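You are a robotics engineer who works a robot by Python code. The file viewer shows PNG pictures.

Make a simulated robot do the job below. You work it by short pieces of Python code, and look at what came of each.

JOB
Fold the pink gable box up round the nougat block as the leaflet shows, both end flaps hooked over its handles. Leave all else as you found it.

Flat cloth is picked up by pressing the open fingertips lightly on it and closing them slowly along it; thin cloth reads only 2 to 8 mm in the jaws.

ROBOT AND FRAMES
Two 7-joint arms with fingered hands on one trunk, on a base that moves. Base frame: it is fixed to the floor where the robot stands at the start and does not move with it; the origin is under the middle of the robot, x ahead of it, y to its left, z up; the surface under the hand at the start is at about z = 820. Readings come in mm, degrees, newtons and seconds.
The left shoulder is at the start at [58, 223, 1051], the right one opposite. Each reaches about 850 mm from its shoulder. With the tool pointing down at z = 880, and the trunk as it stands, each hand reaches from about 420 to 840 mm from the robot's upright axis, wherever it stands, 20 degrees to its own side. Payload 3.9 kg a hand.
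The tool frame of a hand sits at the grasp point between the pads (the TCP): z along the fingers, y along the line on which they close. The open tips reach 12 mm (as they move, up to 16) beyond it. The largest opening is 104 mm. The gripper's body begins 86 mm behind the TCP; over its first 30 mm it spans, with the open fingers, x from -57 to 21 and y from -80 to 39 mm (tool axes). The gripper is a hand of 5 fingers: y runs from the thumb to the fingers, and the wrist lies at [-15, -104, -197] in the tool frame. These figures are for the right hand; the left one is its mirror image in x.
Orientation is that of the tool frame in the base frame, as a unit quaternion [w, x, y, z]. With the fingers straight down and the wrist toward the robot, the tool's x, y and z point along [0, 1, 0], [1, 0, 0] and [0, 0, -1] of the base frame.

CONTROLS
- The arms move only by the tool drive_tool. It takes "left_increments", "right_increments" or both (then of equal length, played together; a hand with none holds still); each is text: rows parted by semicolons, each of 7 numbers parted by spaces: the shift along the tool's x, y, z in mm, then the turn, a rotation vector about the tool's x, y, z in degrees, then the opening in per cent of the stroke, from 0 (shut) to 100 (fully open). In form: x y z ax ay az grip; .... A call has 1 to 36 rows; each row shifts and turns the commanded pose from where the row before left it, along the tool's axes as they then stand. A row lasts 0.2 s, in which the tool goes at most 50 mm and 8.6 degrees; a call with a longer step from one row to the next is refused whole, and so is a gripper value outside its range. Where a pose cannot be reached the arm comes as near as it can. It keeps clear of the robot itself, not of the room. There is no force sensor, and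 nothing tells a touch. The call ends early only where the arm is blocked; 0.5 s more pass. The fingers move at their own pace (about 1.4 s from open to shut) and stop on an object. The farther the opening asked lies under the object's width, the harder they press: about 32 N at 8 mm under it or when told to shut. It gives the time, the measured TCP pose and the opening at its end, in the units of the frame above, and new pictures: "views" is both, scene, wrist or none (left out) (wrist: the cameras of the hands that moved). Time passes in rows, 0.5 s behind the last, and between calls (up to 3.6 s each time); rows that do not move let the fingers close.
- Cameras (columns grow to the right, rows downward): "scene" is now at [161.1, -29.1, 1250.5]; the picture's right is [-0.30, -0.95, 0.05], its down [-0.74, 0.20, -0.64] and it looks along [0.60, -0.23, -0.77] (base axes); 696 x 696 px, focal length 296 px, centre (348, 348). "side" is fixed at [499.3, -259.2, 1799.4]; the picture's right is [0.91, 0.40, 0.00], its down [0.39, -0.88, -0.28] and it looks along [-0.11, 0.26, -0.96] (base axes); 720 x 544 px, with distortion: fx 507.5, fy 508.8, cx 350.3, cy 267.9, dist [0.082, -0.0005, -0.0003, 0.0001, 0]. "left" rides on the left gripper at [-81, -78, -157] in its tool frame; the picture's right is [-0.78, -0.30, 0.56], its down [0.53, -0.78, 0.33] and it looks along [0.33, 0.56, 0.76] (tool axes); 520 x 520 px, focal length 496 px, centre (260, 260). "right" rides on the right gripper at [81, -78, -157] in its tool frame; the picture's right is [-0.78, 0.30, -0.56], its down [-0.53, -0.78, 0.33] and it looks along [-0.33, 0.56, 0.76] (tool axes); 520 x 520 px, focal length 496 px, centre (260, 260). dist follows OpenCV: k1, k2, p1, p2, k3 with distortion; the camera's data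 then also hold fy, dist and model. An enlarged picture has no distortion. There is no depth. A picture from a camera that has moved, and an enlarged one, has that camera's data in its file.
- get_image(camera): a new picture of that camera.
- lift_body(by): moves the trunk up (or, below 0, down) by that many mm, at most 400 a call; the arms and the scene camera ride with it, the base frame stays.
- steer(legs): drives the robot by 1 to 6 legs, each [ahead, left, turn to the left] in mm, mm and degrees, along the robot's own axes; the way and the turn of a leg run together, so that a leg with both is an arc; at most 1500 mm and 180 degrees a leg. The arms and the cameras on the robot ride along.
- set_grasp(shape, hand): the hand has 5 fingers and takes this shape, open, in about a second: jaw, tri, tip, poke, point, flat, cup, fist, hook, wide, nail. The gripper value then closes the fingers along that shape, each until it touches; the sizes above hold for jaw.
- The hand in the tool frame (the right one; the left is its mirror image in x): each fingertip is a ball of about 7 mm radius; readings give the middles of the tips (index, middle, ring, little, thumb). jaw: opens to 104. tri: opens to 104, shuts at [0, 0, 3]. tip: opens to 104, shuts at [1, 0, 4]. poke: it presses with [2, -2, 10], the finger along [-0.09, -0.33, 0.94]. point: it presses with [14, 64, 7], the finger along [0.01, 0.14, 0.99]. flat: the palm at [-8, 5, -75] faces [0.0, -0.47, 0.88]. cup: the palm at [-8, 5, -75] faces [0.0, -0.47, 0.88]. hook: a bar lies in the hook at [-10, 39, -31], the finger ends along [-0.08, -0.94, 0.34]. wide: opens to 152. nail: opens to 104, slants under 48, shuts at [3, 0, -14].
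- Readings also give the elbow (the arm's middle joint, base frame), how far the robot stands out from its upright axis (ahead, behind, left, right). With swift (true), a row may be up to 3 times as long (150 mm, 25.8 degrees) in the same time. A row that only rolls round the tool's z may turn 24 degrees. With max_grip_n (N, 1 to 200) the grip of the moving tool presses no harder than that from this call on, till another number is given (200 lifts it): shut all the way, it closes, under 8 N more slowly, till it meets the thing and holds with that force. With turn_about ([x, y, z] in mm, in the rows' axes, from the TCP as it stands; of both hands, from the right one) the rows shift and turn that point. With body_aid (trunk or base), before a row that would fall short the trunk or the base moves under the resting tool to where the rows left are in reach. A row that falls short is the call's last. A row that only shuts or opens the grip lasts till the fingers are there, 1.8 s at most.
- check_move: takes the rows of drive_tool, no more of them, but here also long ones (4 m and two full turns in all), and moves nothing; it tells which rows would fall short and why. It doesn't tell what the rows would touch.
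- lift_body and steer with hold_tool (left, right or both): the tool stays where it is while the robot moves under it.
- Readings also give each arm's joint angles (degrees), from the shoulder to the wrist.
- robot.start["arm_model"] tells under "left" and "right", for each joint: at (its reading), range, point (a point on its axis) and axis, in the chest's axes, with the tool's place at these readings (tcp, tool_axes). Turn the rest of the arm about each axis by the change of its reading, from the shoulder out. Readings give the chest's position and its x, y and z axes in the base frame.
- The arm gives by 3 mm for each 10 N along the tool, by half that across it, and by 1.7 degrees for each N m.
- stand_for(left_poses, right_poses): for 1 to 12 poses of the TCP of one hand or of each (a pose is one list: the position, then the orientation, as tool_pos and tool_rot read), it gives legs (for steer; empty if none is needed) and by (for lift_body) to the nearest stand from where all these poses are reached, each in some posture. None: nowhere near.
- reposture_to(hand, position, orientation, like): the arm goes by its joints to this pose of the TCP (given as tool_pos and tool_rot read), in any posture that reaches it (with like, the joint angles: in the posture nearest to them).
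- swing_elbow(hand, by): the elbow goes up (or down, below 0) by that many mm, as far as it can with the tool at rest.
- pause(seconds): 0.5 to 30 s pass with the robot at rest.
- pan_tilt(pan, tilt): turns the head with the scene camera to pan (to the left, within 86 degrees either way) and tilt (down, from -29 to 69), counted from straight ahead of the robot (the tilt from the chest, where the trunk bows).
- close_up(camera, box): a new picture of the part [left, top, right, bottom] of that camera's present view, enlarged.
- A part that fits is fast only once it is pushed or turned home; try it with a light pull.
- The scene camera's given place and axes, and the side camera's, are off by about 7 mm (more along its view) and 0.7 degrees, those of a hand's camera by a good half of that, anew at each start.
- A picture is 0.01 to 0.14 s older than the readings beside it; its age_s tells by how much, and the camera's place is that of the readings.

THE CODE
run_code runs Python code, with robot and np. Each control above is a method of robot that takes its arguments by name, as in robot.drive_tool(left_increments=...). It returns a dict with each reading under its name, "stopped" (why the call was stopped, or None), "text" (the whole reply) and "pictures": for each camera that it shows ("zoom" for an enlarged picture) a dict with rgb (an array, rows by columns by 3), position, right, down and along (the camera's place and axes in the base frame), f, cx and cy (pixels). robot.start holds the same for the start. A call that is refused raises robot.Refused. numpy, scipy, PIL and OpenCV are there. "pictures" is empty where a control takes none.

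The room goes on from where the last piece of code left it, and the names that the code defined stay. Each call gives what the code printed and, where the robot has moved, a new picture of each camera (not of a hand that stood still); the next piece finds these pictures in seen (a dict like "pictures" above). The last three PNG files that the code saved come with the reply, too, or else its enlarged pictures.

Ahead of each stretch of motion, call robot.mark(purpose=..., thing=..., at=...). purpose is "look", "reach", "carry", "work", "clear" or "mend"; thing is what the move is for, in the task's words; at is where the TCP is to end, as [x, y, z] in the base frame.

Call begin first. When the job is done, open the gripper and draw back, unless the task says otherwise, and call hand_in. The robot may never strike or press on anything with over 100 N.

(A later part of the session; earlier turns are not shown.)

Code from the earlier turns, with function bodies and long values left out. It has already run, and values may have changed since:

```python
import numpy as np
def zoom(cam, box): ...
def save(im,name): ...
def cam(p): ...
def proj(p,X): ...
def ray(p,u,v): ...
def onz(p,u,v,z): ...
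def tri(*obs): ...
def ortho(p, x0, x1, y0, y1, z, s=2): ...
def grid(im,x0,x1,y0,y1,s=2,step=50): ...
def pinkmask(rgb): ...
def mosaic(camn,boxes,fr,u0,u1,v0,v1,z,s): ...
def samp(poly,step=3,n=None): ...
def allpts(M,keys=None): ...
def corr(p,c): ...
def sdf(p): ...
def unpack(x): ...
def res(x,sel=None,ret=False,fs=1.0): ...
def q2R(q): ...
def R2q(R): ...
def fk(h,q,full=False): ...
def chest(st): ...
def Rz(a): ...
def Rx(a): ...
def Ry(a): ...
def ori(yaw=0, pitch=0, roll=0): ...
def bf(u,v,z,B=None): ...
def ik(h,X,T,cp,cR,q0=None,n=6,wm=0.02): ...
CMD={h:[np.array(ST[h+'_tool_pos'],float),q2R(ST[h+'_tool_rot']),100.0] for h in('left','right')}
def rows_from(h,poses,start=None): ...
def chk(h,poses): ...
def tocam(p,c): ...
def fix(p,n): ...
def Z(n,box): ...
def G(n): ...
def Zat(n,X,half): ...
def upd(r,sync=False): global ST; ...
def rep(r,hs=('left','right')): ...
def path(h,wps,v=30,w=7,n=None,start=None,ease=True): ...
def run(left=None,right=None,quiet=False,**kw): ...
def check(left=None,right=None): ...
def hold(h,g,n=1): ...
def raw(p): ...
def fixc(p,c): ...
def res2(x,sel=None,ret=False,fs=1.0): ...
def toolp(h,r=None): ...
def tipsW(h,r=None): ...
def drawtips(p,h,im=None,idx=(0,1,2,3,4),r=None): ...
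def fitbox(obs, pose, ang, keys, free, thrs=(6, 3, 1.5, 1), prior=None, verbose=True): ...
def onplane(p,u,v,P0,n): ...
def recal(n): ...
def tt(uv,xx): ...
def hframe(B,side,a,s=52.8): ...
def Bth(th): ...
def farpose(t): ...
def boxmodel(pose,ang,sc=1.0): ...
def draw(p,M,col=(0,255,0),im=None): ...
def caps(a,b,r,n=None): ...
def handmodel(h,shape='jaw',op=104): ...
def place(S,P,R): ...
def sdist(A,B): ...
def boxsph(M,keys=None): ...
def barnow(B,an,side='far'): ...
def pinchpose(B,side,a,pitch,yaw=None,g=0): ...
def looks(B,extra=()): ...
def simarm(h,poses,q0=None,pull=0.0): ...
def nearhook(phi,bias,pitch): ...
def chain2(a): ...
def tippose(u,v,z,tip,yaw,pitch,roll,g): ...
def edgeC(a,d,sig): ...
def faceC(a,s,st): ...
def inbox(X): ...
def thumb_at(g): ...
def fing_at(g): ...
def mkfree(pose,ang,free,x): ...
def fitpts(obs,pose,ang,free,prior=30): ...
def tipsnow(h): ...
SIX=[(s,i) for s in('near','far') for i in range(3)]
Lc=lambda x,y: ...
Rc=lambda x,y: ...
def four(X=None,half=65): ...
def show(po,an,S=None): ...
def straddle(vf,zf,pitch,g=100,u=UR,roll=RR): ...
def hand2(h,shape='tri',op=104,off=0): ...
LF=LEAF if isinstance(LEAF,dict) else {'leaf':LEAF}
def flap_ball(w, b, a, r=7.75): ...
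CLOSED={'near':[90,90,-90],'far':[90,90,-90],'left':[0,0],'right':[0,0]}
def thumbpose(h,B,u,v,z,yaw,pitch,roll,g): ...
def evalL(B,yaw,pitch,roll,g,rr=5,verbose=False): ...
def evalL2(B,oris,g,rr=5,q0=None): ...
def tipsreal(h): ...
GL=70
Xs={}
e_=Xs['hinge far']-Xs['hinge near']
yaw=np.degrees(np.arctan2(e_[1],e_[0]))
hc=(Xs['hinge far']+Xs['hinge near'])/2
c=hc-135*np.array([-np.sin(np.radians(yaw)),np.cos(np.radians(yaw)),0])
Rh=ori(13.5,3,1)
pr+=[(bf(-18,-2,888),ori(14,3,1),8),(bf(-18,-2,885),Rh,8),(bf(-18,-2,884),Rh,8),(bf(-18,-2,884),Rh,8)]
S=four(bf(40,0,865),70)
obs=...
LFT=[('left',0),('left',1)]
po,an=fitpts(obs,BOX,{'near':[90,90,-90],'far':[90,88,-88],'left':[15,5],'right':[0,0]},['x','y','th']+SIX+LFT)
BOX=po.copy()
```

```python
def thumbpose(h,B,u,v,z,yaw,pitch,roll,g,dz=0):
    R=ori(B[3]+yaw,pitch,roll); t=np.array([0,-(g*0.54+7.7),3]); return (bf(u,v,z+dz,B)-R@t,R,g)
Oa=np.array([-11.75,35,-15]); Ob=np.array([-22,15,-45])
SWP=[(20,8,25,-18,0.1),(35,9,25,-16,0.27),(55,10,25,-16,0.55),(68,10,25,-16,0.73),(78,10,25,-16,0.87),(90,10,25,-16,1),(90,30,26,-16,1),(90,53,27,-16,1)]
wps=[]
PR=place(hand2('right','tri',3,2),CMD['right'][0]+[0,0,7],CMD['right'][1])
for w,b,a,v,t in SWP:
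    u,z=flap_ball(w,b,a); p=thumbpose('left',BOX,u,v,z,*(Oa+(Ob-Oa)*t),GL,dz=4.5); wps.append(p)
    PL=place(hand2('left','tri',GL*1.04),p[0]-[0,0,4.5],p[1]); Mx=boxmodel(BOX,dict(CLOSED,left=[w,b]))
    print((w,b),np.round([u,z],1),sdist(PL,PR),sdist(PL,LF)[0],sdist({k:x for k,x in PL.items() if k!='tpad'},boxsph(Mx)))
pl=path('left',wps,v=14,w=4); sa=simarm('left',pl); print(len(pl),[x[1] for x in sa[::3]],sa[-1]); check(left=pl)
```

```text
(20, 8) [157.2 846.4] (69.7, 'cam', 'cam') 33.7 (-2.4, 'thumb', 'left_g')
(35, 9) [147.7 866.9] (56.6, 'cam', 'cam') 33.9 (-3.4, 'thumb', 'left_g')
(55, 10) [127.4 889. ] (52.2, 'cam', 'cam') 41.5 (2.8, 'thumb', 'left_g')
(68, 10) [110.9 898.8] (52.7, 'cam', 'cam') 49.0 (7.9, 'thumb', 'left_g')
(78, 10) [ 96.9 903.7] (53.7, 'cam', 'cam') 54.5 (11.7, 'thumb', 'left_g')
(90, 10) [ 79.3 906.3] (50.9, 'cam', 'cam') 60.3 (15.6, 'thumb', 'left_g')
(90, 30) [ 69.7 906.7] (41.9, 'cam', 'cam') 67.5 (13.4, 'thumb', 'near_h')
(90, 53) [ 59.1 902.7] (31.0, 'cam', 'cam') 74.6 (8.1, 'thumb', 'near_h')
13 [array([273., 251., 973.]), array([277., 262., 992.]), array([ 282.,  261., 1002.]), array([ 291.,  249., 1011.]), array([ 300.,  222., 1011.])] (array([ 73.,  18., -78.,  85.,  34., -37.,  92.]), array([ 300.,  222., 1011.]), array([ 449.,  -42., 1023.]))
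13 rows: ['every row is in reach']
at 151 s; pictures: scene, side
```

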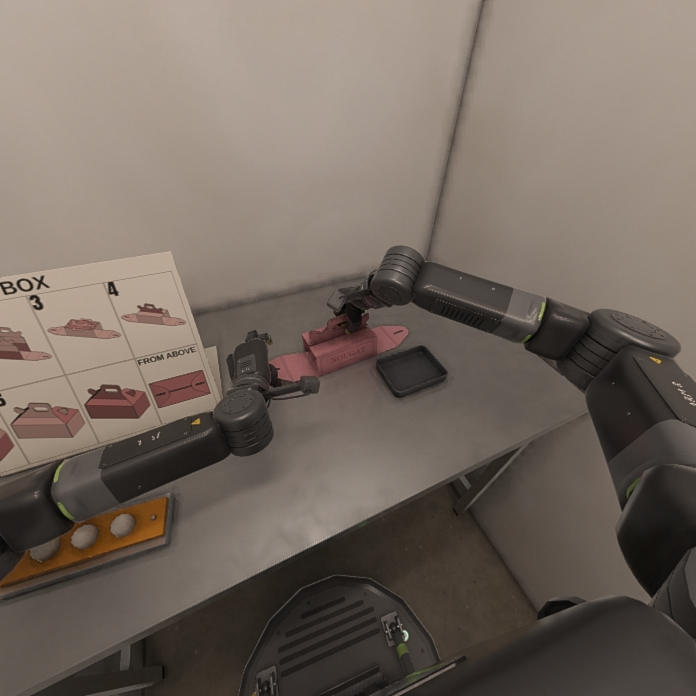

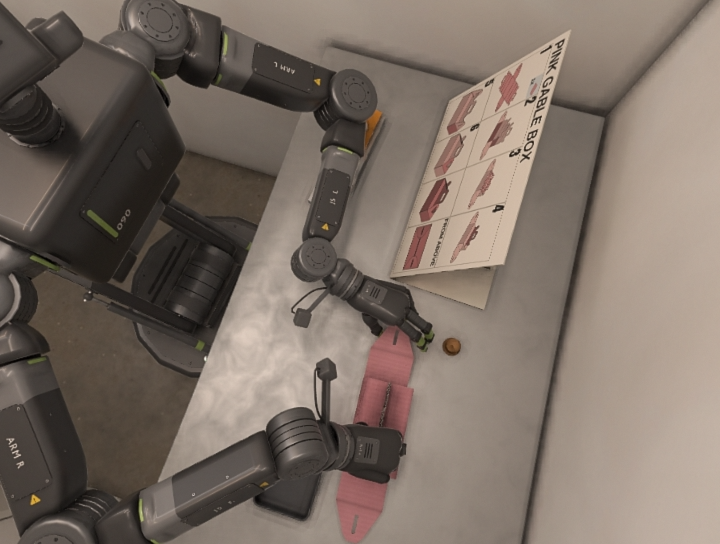

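```python
SWP=[(20,8,24,-21.5,0.1),(35,9,23,-20,0.27),(55,10,23,-18.5,0.55),(68,10,23,-17.5,0.73),(77,10,23,-17,0.87)]
wps=[]
for w,b,a,v,t in SWP:
    u,z=flap_ball(w,b,a); wps.append(thumbpose('left',BOX,u,v,z,*(Oa+(Ob-Oa)*t),GL,dz=5))
pl=path('left',wps,v=12,w=4)
P0,R0,_=CMD['right']
pr=[(P0,R0,8)]*(len(pl)-4)+path('right',[(P0+Rz(BOX[3])@np.array([-4,0,4]),R0,8)],n=4)
robot.mark(purpose='work',thing='left end flap',at=wps[-1][0].round().tolist())
r=run(left=pl,right=pr)
print([inbox(t).round(1) for t in tipsW('left')],r['left_elbow'])
S=four(bf(55,0,885),55)
```

```text
t 153.9 stopped None
left [ 560.7 -156.2  913. ] err [-1.1  1.3 -5.9] [ 0.2  0.2 -0.1] open 76.6 tri q [71.8, 24.1, -77.0, 93.9, 27.2, -42.3, 95.1]
   tips [[-8.7, 44.7, 3.9], [8.2, 43.5, 3.7], [24.4, -7.5, -54.5], [36.1, -9.8, -62.0], [-0.3, -44.4, 3.7]]
right [ 555.3 -270.6  890.7] err [1.3 2.8 2.7] [ 0.2 -0.4  0.3] open 9.3 tri q [75.8, 46.5, -71.1, 98.6, 53.6, -63.7, 40.4]
   tips [[6.4, 10.2, 3.4], [-10.7, 8.6, 1.3], [-25.2, -4.0, -64.9], [-36.9, -6.4, -70.9], [1.0, -5.5, 0.1]]
[array([ 79.3,  66.7, 925.9]), array([ 91.5,  70. , 914.7]), array([151. ,  21.8, 934.6]), array([164.8,  22.3, 931.8]), array([ 99. , -16.8, 900.5])] [290.7, 256.0, 1005.7]
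at 154 s; pictures: scene, right, left, side, a.png, b.png, c.png
```

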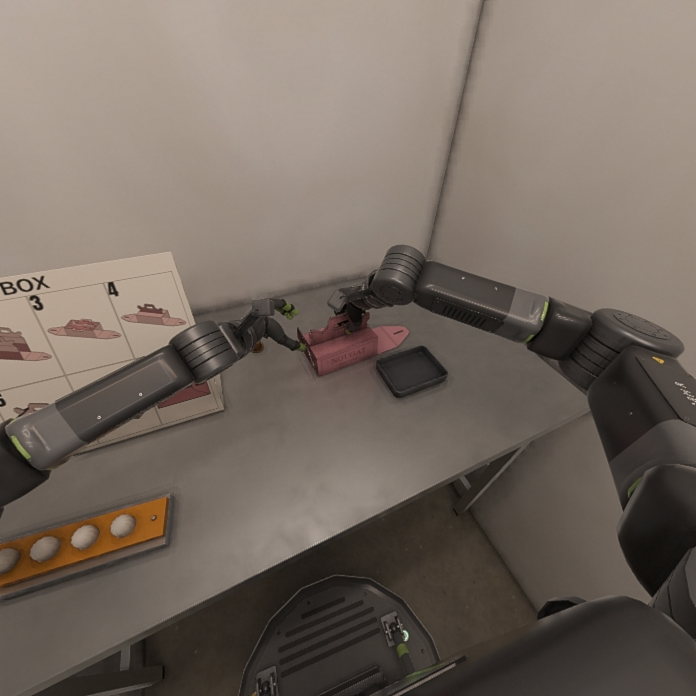

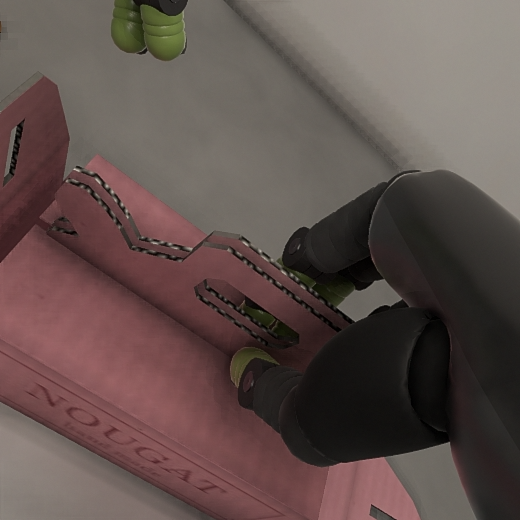

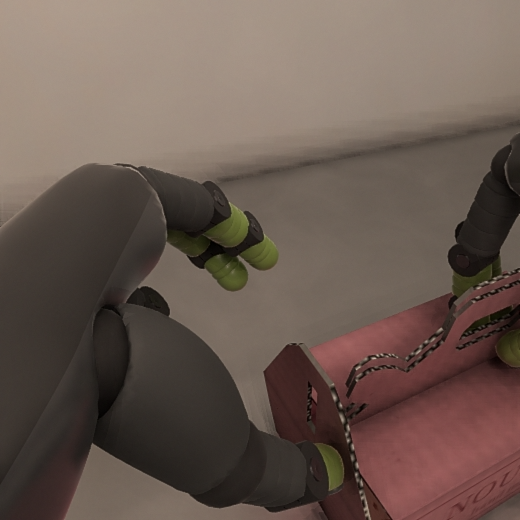

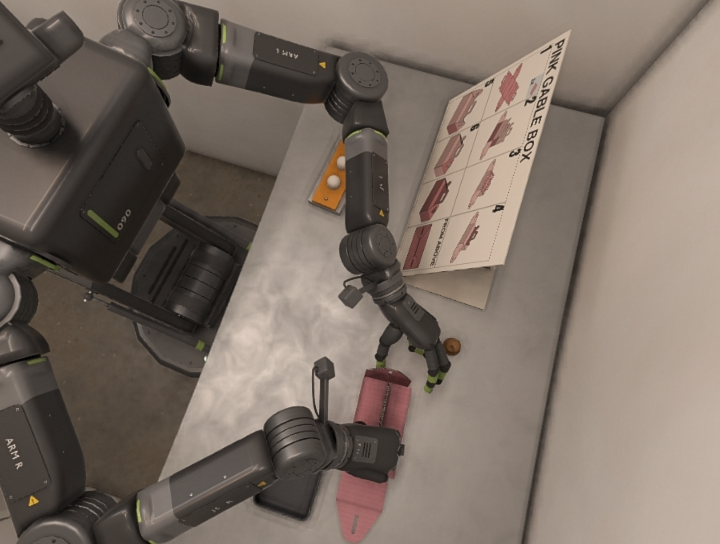

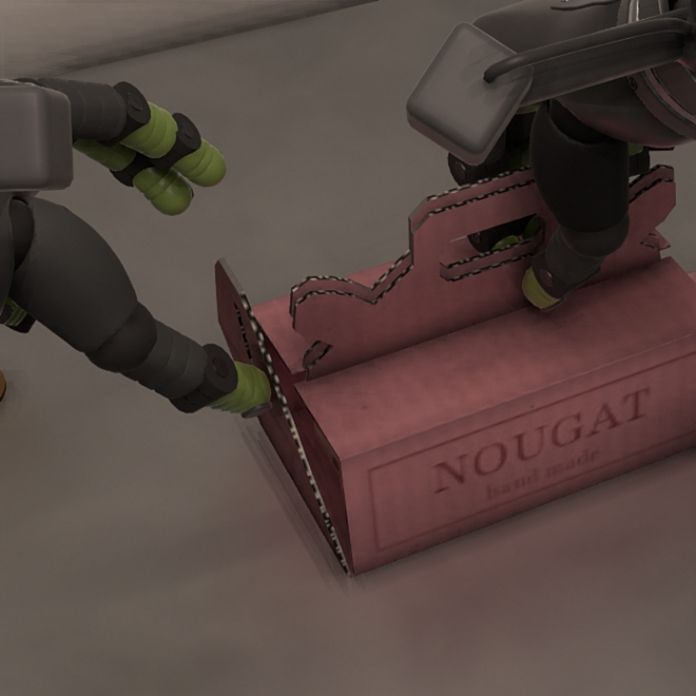

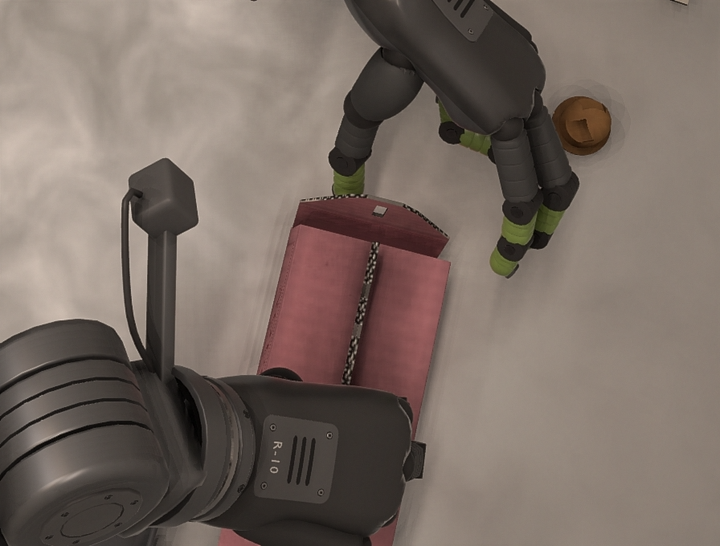

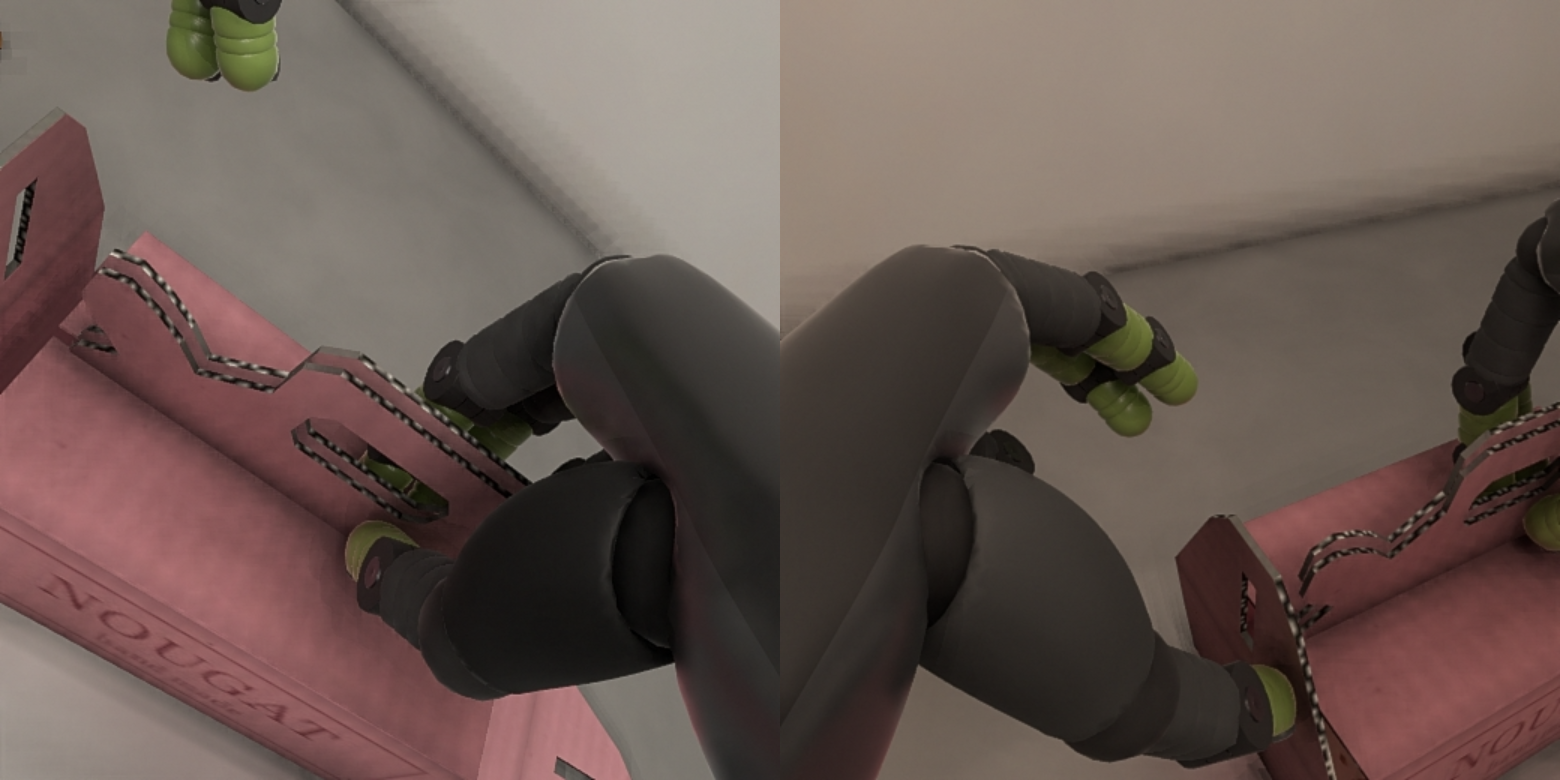

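```python
d=Zat('side',bf(75,0,905),32); e=Z('right',[0,60,200,260]); f_=Z('left',[250,320,430,500])
obs=[(S[0],'near_w1',0,(353,575)),(S[0],'near_w1',1,(340,459)),(S[0],'near_r1',1,(294,384)),(S[0],'near_h',10,(375,303)),(S[0],'far_h',10,(373,291)),(S[0],'far_h',13,(428,198)),(S[0],'near_h',13,(430,212)),(S[0],'near_h',7,(308,291)),(S[0],'far_h',7,(307,277)),(S[0],'left_g',2,(221,259)),
(S[1],'near_w1',1,(298,225)),(S[1],'far_w1',1,(451,263)),(S[1],'near_h',6,(373,242)),(S[1],'far_h',6,(378,243)),(S[1],'left_w2',1,(299,200)),(S[1],'left_w1',1,(449,238)),(S[1],'left_slot',1,(386,207)),(S[1],'left_slot',2,(375,205)),
(S[2],'near_h',10,Rc(196,373)),(S[2],'far_h',10,Rc(208,356)),(S[2],'near_h',13,Rc(346,371)),(S[2],'far_h',13,Rc(358,353)),(S[2],'far_w1',1,Rc(146,232)),(S[2],'left_g',2,Rc(60,109)),(S[2],'left_g',1,Rc(85,126)),(S[2],'left_slot',1,Rc(36,181)),(S[3],'left_g',2,Lc(1212,517)),(S[3],'left_g',3,Lc(1232,517)),(S[3],'left_w1',1,Lc(1176,556))]
po,an=fitpts(obs,BOX,{'near':[93,90,-97],'far':[87,90,-83],'left':[77,10],'right':[0,0]},['x','y','th']+SIX+LFT)
BOX=po.copy(); AN=an; M=show(po,an)
save(d['rgb'],'a.png'); save(draw(d,M),'b.png'); save(np.hstack([draw(e,M),draw(f_,M)]),'c.png')
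print([inbox(t).round(1) for t in tipsW('right')]); print([inbox(t).round(1) for t in tipsW('left')])
```

```text
resid [ 1.5  0.5  0.8  0.3  0.8  1.2  0.6  0.8  0.8  2.6  1.5  1.4  0.4  0.4
  0.7  0.5  2.3  2.5  1.9  1.9  1.1  1.7  1.6  3.1  2.7  4.   3.3 14.6
  1.2]
[ 551.5 -253.8  821.3    9.3] {'near': array([ 92.,  91., -96.]), 'far': array([ 87.,  91., -86.]), 'left': array([80.,  3.]), 'right': array([0., 0.])}
near shoulder [ 75.  -39.1 876.7] base [ 75.    1.3 874.2] hole [1.570e+01 2.000e-01 8.996e+02] [ 1.570e+01 -6.000e-01  9.198e+02] top [ 23.6  -1.2 933.9] ear [ 6.630e+01 -4.000e-01  9.153e+02]
far shoulder [ 75.   43.9 876.6] base [ 75.    3.4 877.8] hole [ 15.7   2.5 903.2] [ 15.7   1.9 923.5] top [ 23.6   1.4 937.6] ear [ 66.3   2.  919. ]
[array([-10. ,  10.9, 888. ]), array([-27.2,  10.5, 889.7]), array([-44.2,  -4.7, 954.8]), array([-56.1,  -6.6, 960.4]), array([-16.7,  -4.5, 890.3])]
[array([ 79.3,  65.9, 925.9]), array([ 91.6,  69.2, 914.7]), array([150.8,  20.7, 934.6]), array([164.6,  21.1, 931.8]), array([ 98.6, -17.7, 900.5])]
at 154 s; pictures: a.png, b.png, c.png
```

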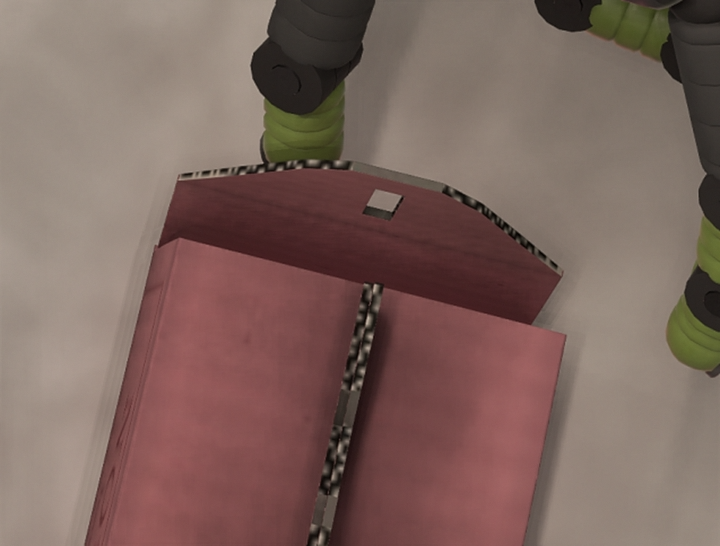

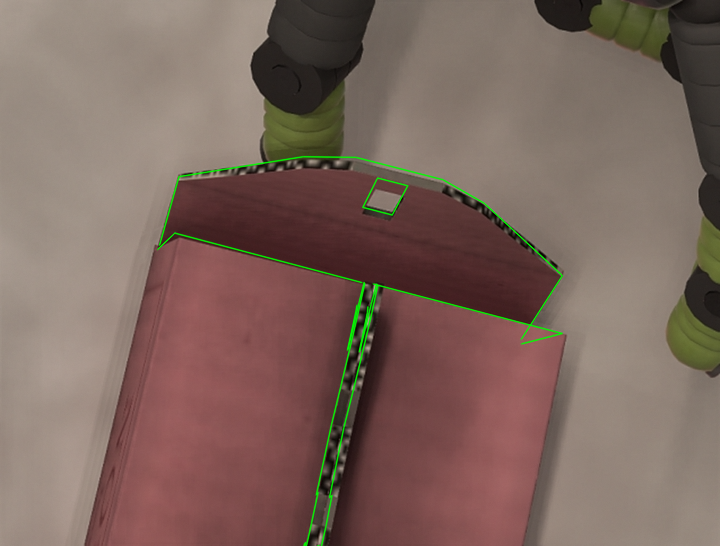

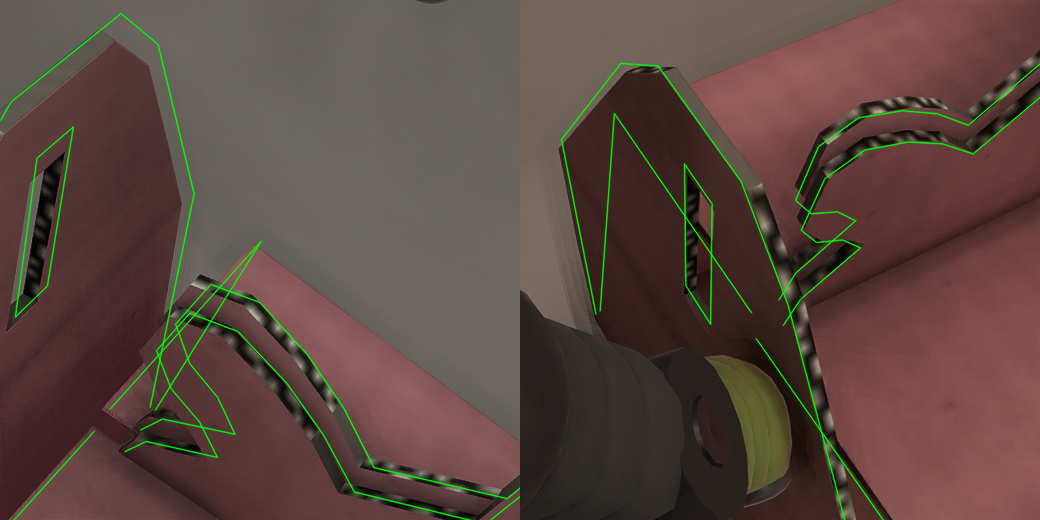

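```python
for nm,pts,z in (('slot top',((373,188),(404,195)),922.5),('slot bottom',((362,213),(394,220)),894.3),('ear end',((365,283),(383,285)),913),('ear mid',((353,335),(373,339)),914),('gable tip',((353,163),(445,188)),935),('hinge',((178,178),(563,273)),879.5),('shoulders',((178,237),(566,334)),877)):
    X=np.array([inbox(onz(d,*p,z)) for p in pts]); print(nm,X.round(1).tolist(),'mid v',X[:,1].mean().round(2))
```

```text
slot top [[89.6, -3.4, 922.5], [89.8, 2.9, 922.5]] mid v -0.2
slot bottom [[86.9, -2.9, 894.3], [87.2, 3.8, 894.3]] mid v 0.47
ear end [[71.9, -0.2, 913.0], [72.4, 3.4, 913.0]] mid v 1.64
ear mid [[61.3, -0.2, 914.0], [61.6, 3.8, 914.0]] mid v 1.79
gable tip [[92.1, -8.9, 935.0], [91.8, 9.7, 935.0]] mid v 0.38
hinge [[85.8, -41.1, 879.5], [86.7, 41.3, 879.5]] mid v 0.09
shoulders [[74.3, -38.1, 877.0], [75.0, 44.8, 877.0]] mid v 3.31
at 154 s; pictures: none, as the robot has not moved
```

```python
P0,R0,_=CMD['right']
pr=path('right',[(P0+Rz(BOX[3])@np.array([-2.3,0,0]),R0,8)],n=2)
wps=[]
for w,b,a,v,t in [(85,8,23,-17,0.94),(90,8,24,-17,1),(90,20,25,-17,1)]:
    u,z=flap_ball(w,b,a); wps.append(thumbpose('left',BOX,u,v,z,*(Oa+(Ob-Oa)*t),GL,dz=6))
pl=path('left',wps,v=5,w=3)
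r=run(left=pl,right=pr)
print([inbox(t).round(1) for t in tipsW('left')])
S=four(bf(55,0,885),55); d=Zat('side',bf(65,0,905),32); save(d['rgb'],'b.png')
```

```text
t 155.9 stopped None
left [ 566.9 -176.5  917.5] err [-0.1  5.6 -5.3] [ 0.3  0.2 -0.1] open 75.1 tri q [73.3, 21.5, -77.6, 88.5, 35.1, -36.7, 91.2]
   tips [[-8.7, 44.7, 3.9], [8.2, 43.5, 3.7], [24.4, -7.5, -54.5], [36.1, -9.8, -62.0], [2.9, -47.3, 2.8]]
right [ 552.5 -272.5  891.4] err [0.7 1.3 3.4] [-0.1 -0.3  0. ] open 9.3 tri q [75.6, 47.0, -71.0, 99.3, 53.4, -64.0, 40.8]
   tips [[7.1, 10.3, 3.0], [-9.3, 8.4, 1.6], [-25.2, -4.0, -64.9], [-36.9, -6.4, -70.9], [1.0, -5.5, 0.1]]
[array([ 56.4,  68.5, 928.9]), array([ 68. ,  71.8, 917. ]), array([130.9,  28. , 936.4]), array([144.5,  29. , 932.9]), array([ 82.8, -17.1, 905.1])]
at 156 s; pictures: scene, left, side, a.png, c.png, b.png
```

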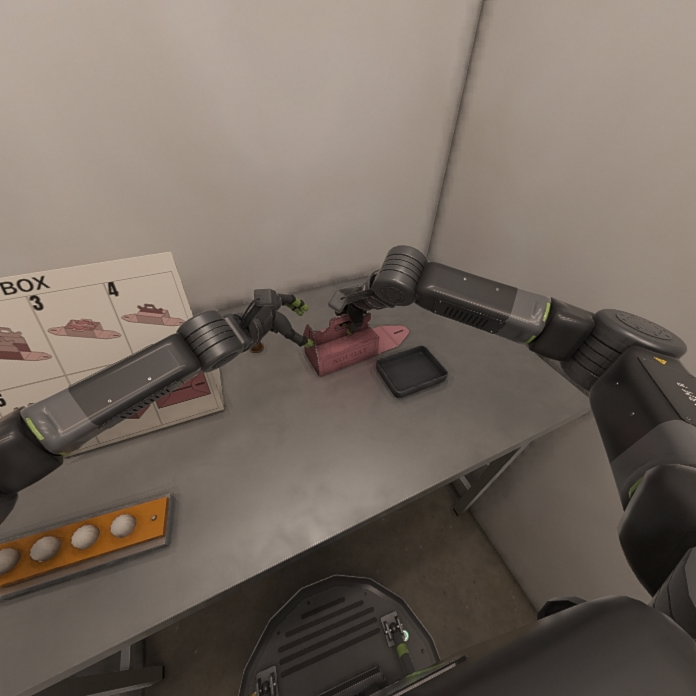

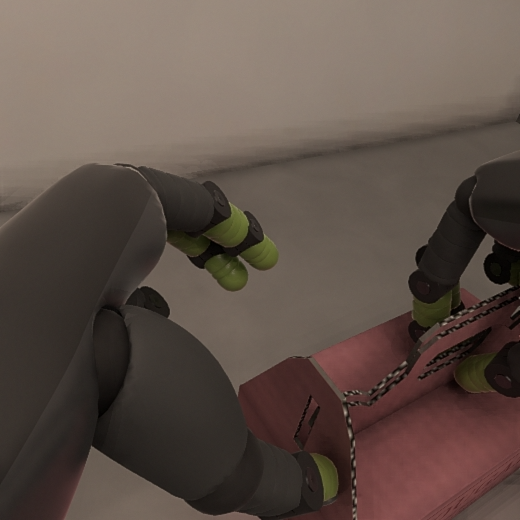

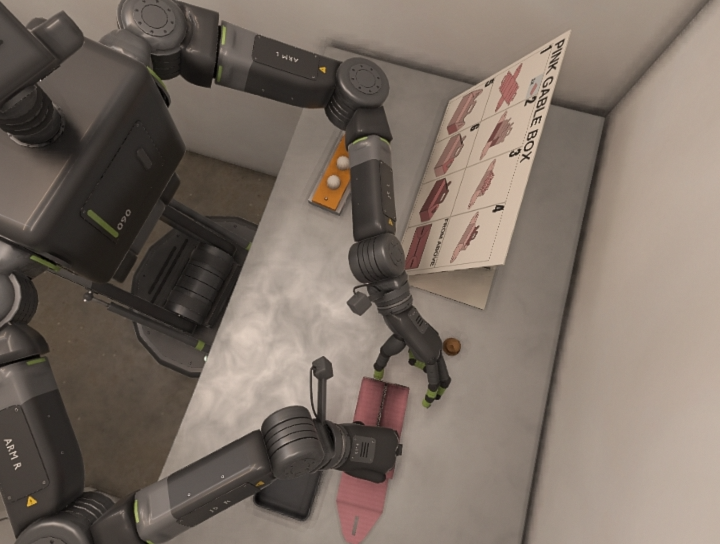

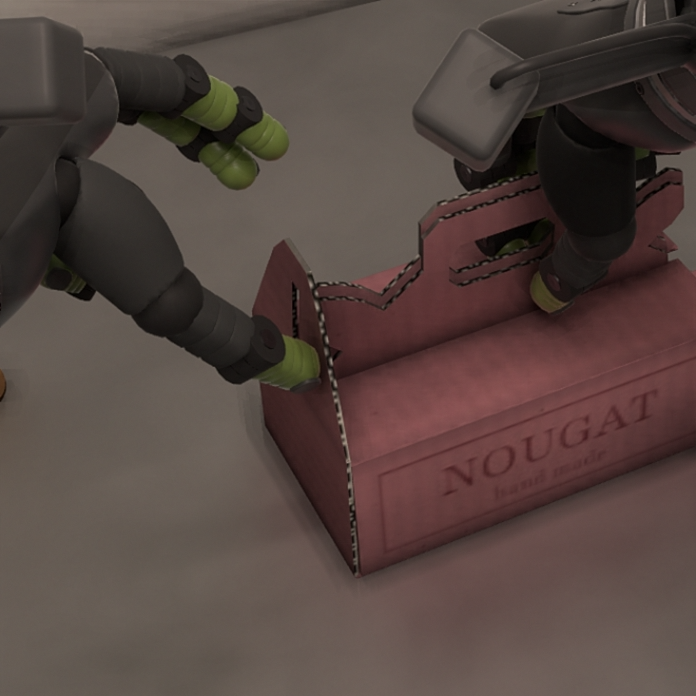

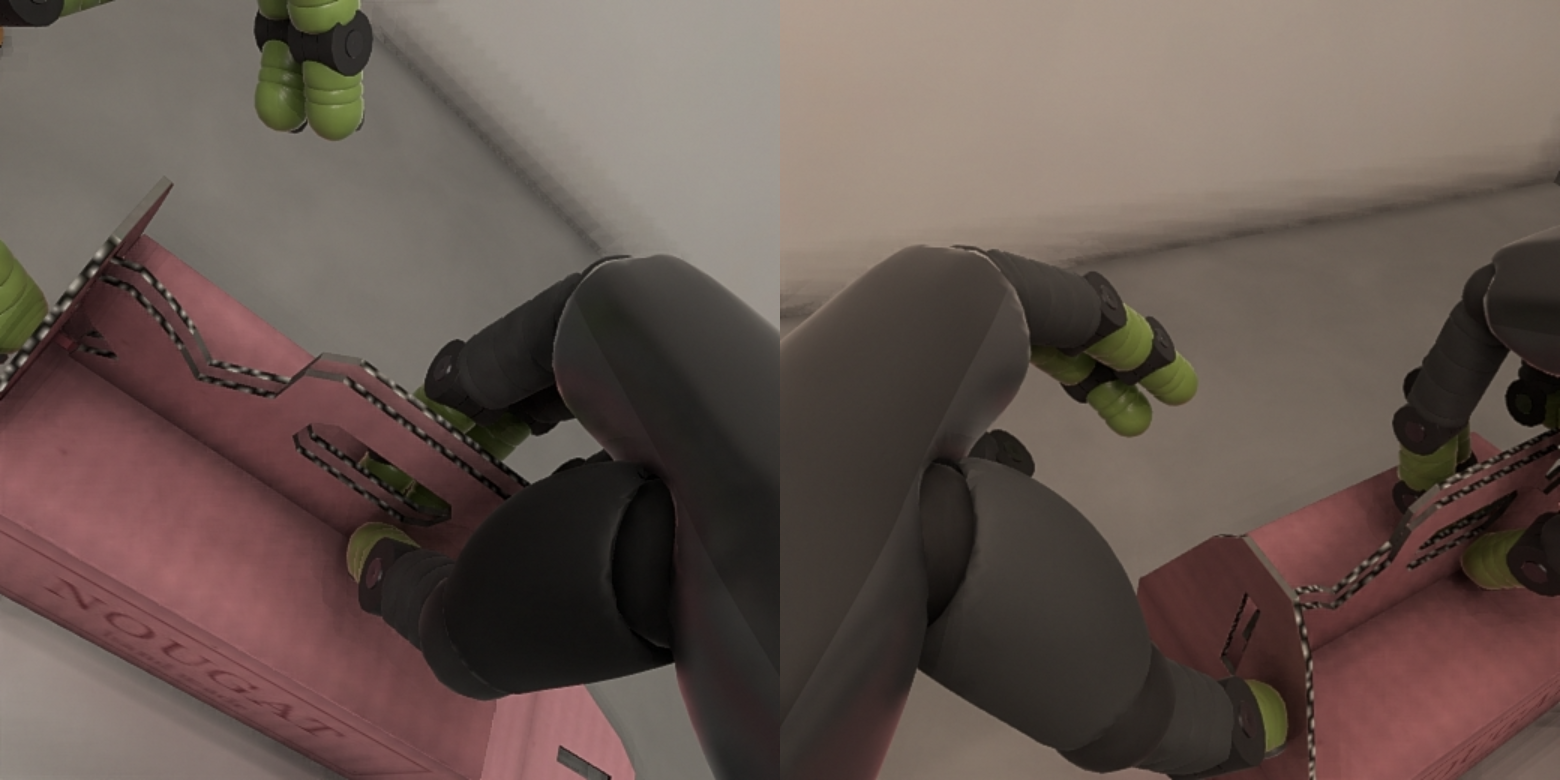

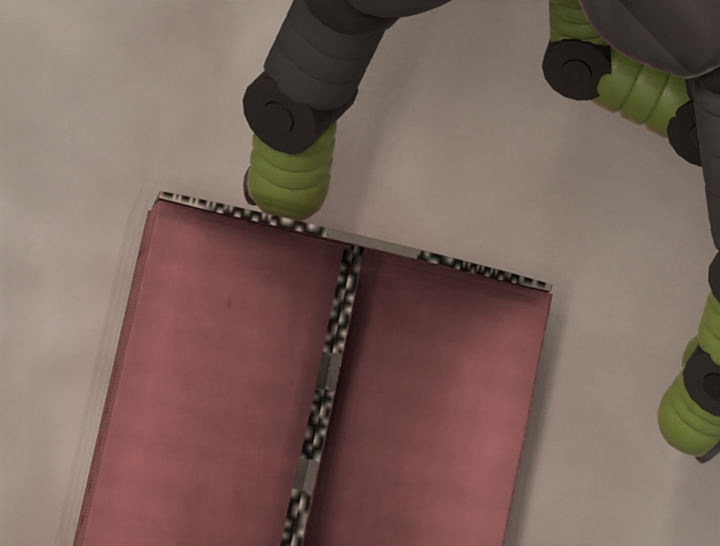

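```python
for nm,pts,z in (('ear end',((345,246),(364,249)),914),('ear mid',((335,300),(355,303)),914),('gable tip',((325,231),(420,255)),935.5),('hinge',((159,194),(552,288)),880),('shoulders',((158,200),(552,293)),877)):
    X=np.array([inbox(onz(d,*p,z)) for p in pts]); print(nm,X.round(1).tolist(),'mid v',X[:,1].mean().round(2))
e=Zat('left',bf(72,0,908),38); f_=Zat('scene',bf(72,0,908),14); g_=Z('right',[0,130,130,260])
save(np.hstack([e['rgb'],g_['rgb']]),'a.png'); save(f_['rgb'],'b.png')
```

```text
ear end [[69.7, -4.7, 914.0], [70.0, -0.9, 914.0]] mid v -2.79
ear mid [[59.0, -4.2, 914.0], [59.4, -0.3, 914.0]] mid v -2.24
gable tip [[69.8, -10.2, 935.5], [69.9, 8.6, 935.5]] mid v -0.79
hinge [[73.0, -42.4, 880.0], [74.6, 40.1, 880.0]] mid v -1.16
shoulders [[72.0, -42.3, 877.0], [73.8, 40.6, 877.0]] mid v -0.84
at 156 s; pictures: a.png, b.png
```

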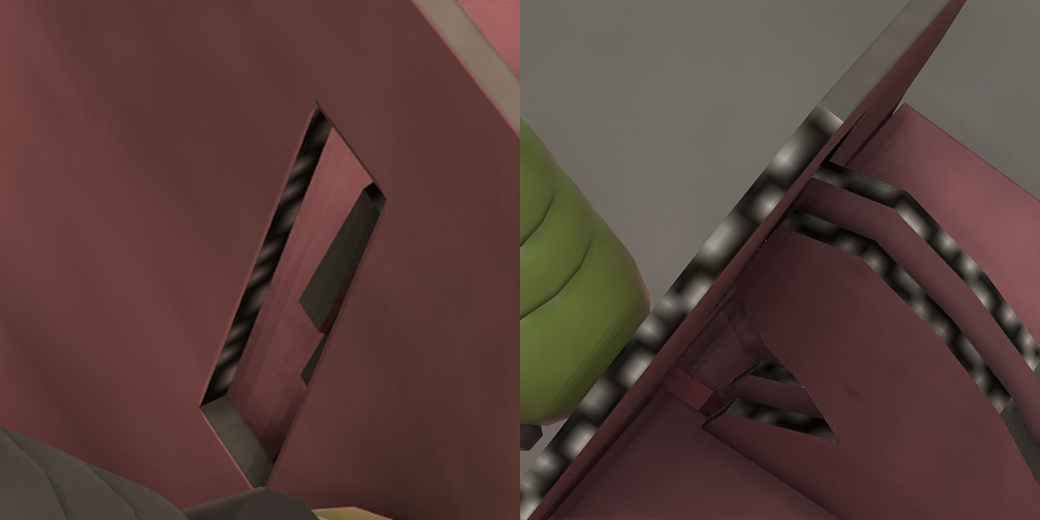

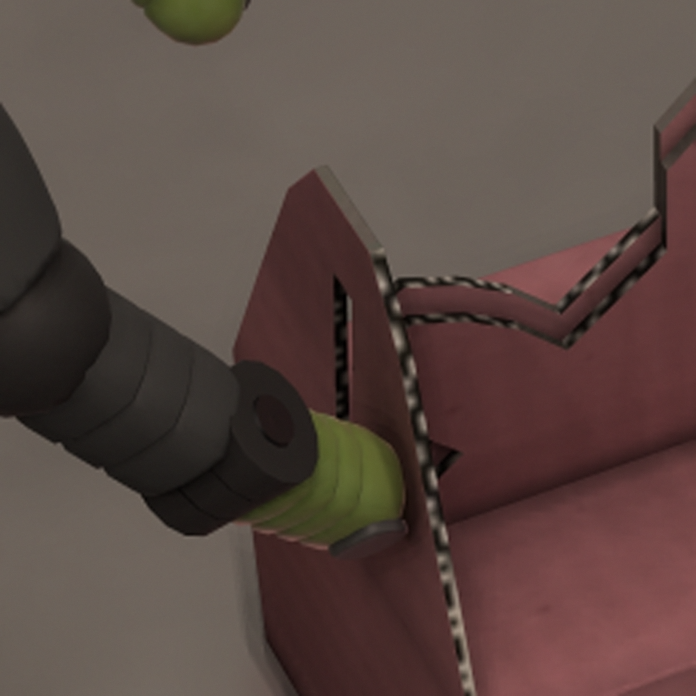

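```python
robot.mark(purpose='mend',thing='left end flap',at=CMD['left'][0].round().tolist())
P0,R0,_=CMD['right']; evv=Rz(BOX[3])@np.array([1.,0,0]); euu=Rz(BOX[3])@np.array([0,1.,0])
pr=[(P0,R0,8)]+path('right',[(P0+evv*2.0,R0,8)],n=2)
pl=path('left',[(CMD['left'][0]+euu*6.5,CMD['left'][1],GL)],n=2)
r=run(left=pl,right=pr)
print([inbox(t).round(1) for t in tipsW('left')])
d=Zat('side',bf(65,0,905),22); e=Zat('left',bf(72,0,908),38); g_=Z('right',[0,130,130,260])
save(np.hstack([e['rgb'],g_['rgb']]),'a.png'); save(d['rgb'],'b.png')
```

```text
t 157.0 stopped None
left [ 564.6 -175.1  916.7] err [-1.3  0.6 -6.1] [0.2 0.2 0.1] open 70.8 tri q [73.0, 22.3, -77.3, 89.4, 34.7, -36.9, 91.4]
   tips [[-8.7, 44.7, 3.9], [8.2, 43.5, 3.7], [24.4, -7.5, -54.5], [36.1, -9.8, -62.0], [-3.0, -42.6, 1.8]]
right [ 553.6 -272.3  890.5] err [-0.1  1.2  2.5] [ 0.1 -0.3  0.2] open 8.6 tri q [75.7, 46.8, -71.0, 98.9, 53.6, -63.9, 40.5]
   tips [[7.8, 10.1, 4.4], [-9.3, 8.4, 1.6], [-25.2, -4.0, -64.9], [-36.9, -6.4, -70.9], [1.0, -5.5, 0.1]]
[array([ 58.3,  66.5, 928.2]), array([ 69.9,  69.8, 916.2]), array([132.6,  25.8, 935.5]), array([146.2,  26.8, 932. ]), array([ 80.4, -16.2, 910. ])]
at 157 s; pictures: scene, left, side, a.png, b.png
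```

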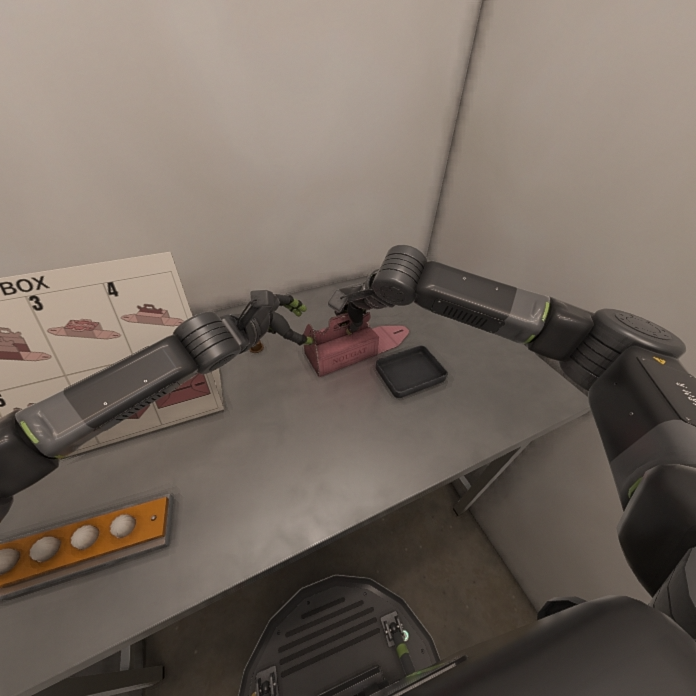

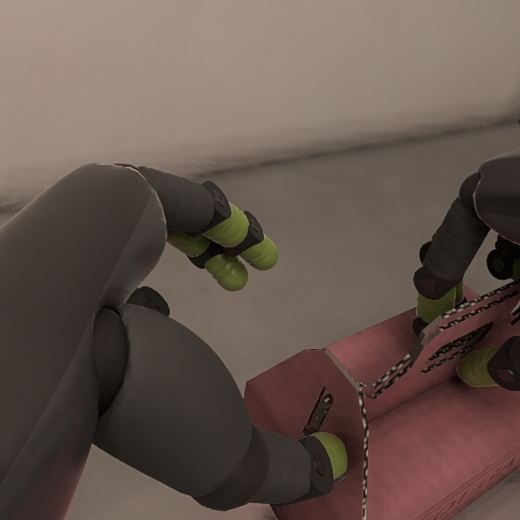

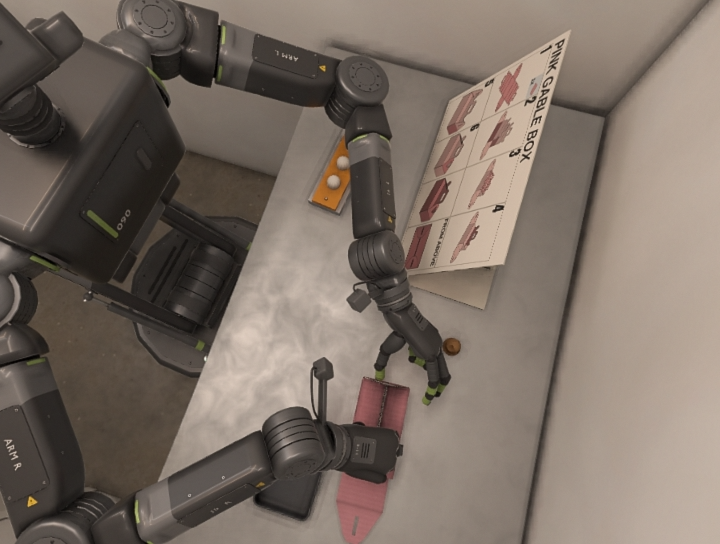

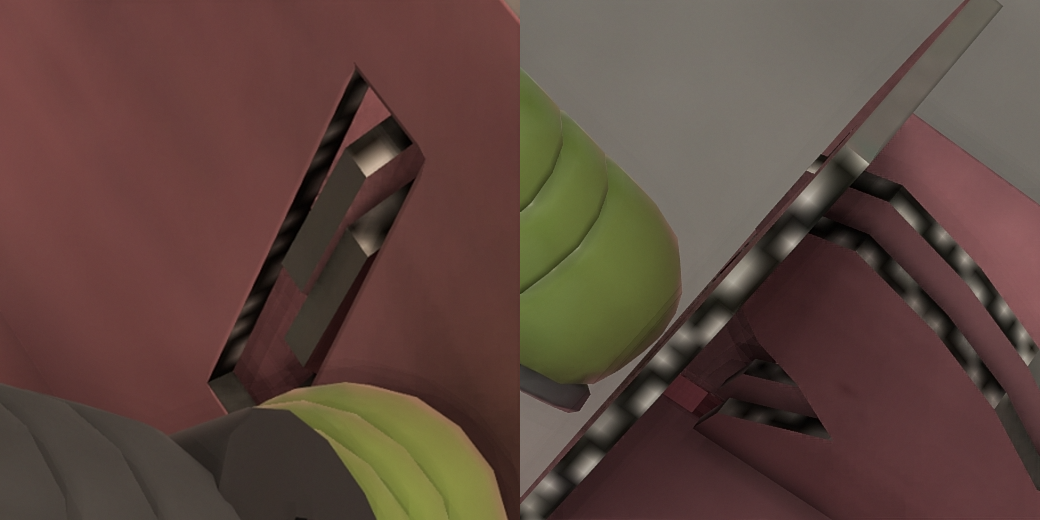

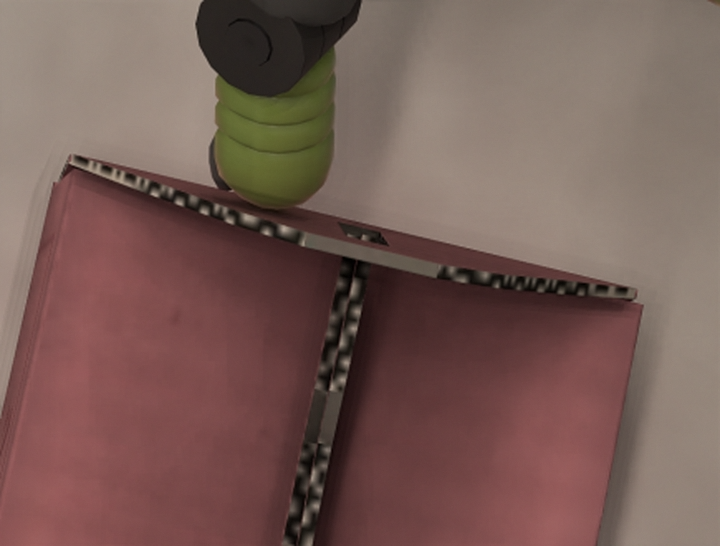

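```python
wps=[]
for w,b,a,v in [(90,25,27,-17),(90,40,27,-17),(90,56,27,-17)]:
    u,z=flap_ball(w,b,a); wps.append(thumbpose('left',BOX,u-1.5,v-1,z,*Ob,GL,dz=5.5))
robot.mark(purpose='work',thing='left end flap',at=wps[-1][0].round().tolist())
pl=path('left',wps,v=5.5,w=3)
r=run(left=pl)
print([inbox(t).round(1) for t in tipsW('left')]); rep(r,['right'])
S=four(bf(45,0,885),55); d=Zat('side',bf(45,0,905),40); save(d['rgb'],'b.png')
```

```text
t 158.8 stopped None
left [ 567.7 -197.3  913.1] err [-1.2  3.  -4.6] [ 0.4  0.6 -0.2] open 75.2 tri q [74.0, 18.5, -78.7, 86.0, 34.3, -36.6, 92.5]
   tips [[-8.7, 44.7, 3.9], [8.2, 43.5, 3.7], [24.4, -7.5, -54.5], [36.1, -9.8, -62.0], [0.5, -44.9, 2.8]]
[array([ 35.7,  66. , 924.2]), array([ 47.3,  69.2, 912.3]), array([110.1,  25.6, 932.2]), array([123.8,  26.7, 928.8]), array([ 60.2, -18.1, 903.1])]
t 158.8 stopped None
right [ 554.9 -272.2  889.2] err [1.2 1.3 1.2] [-0.  -0.2  0.2] open 8.1 tri q [75.7, 46.8, -71.0, 98.8, 53.7, -64.0, 40.4]
   tips [[6.5, 10.0, 3.8], [-9.3, 8.4, 1.6], [-25.2, -4.0, -64.9], [-36.9, -6.4, -70.9], [1.1, -4.6, 0.9]]
at 159 s; pictures: scene, left, side, a.png, c.png, b.png
```

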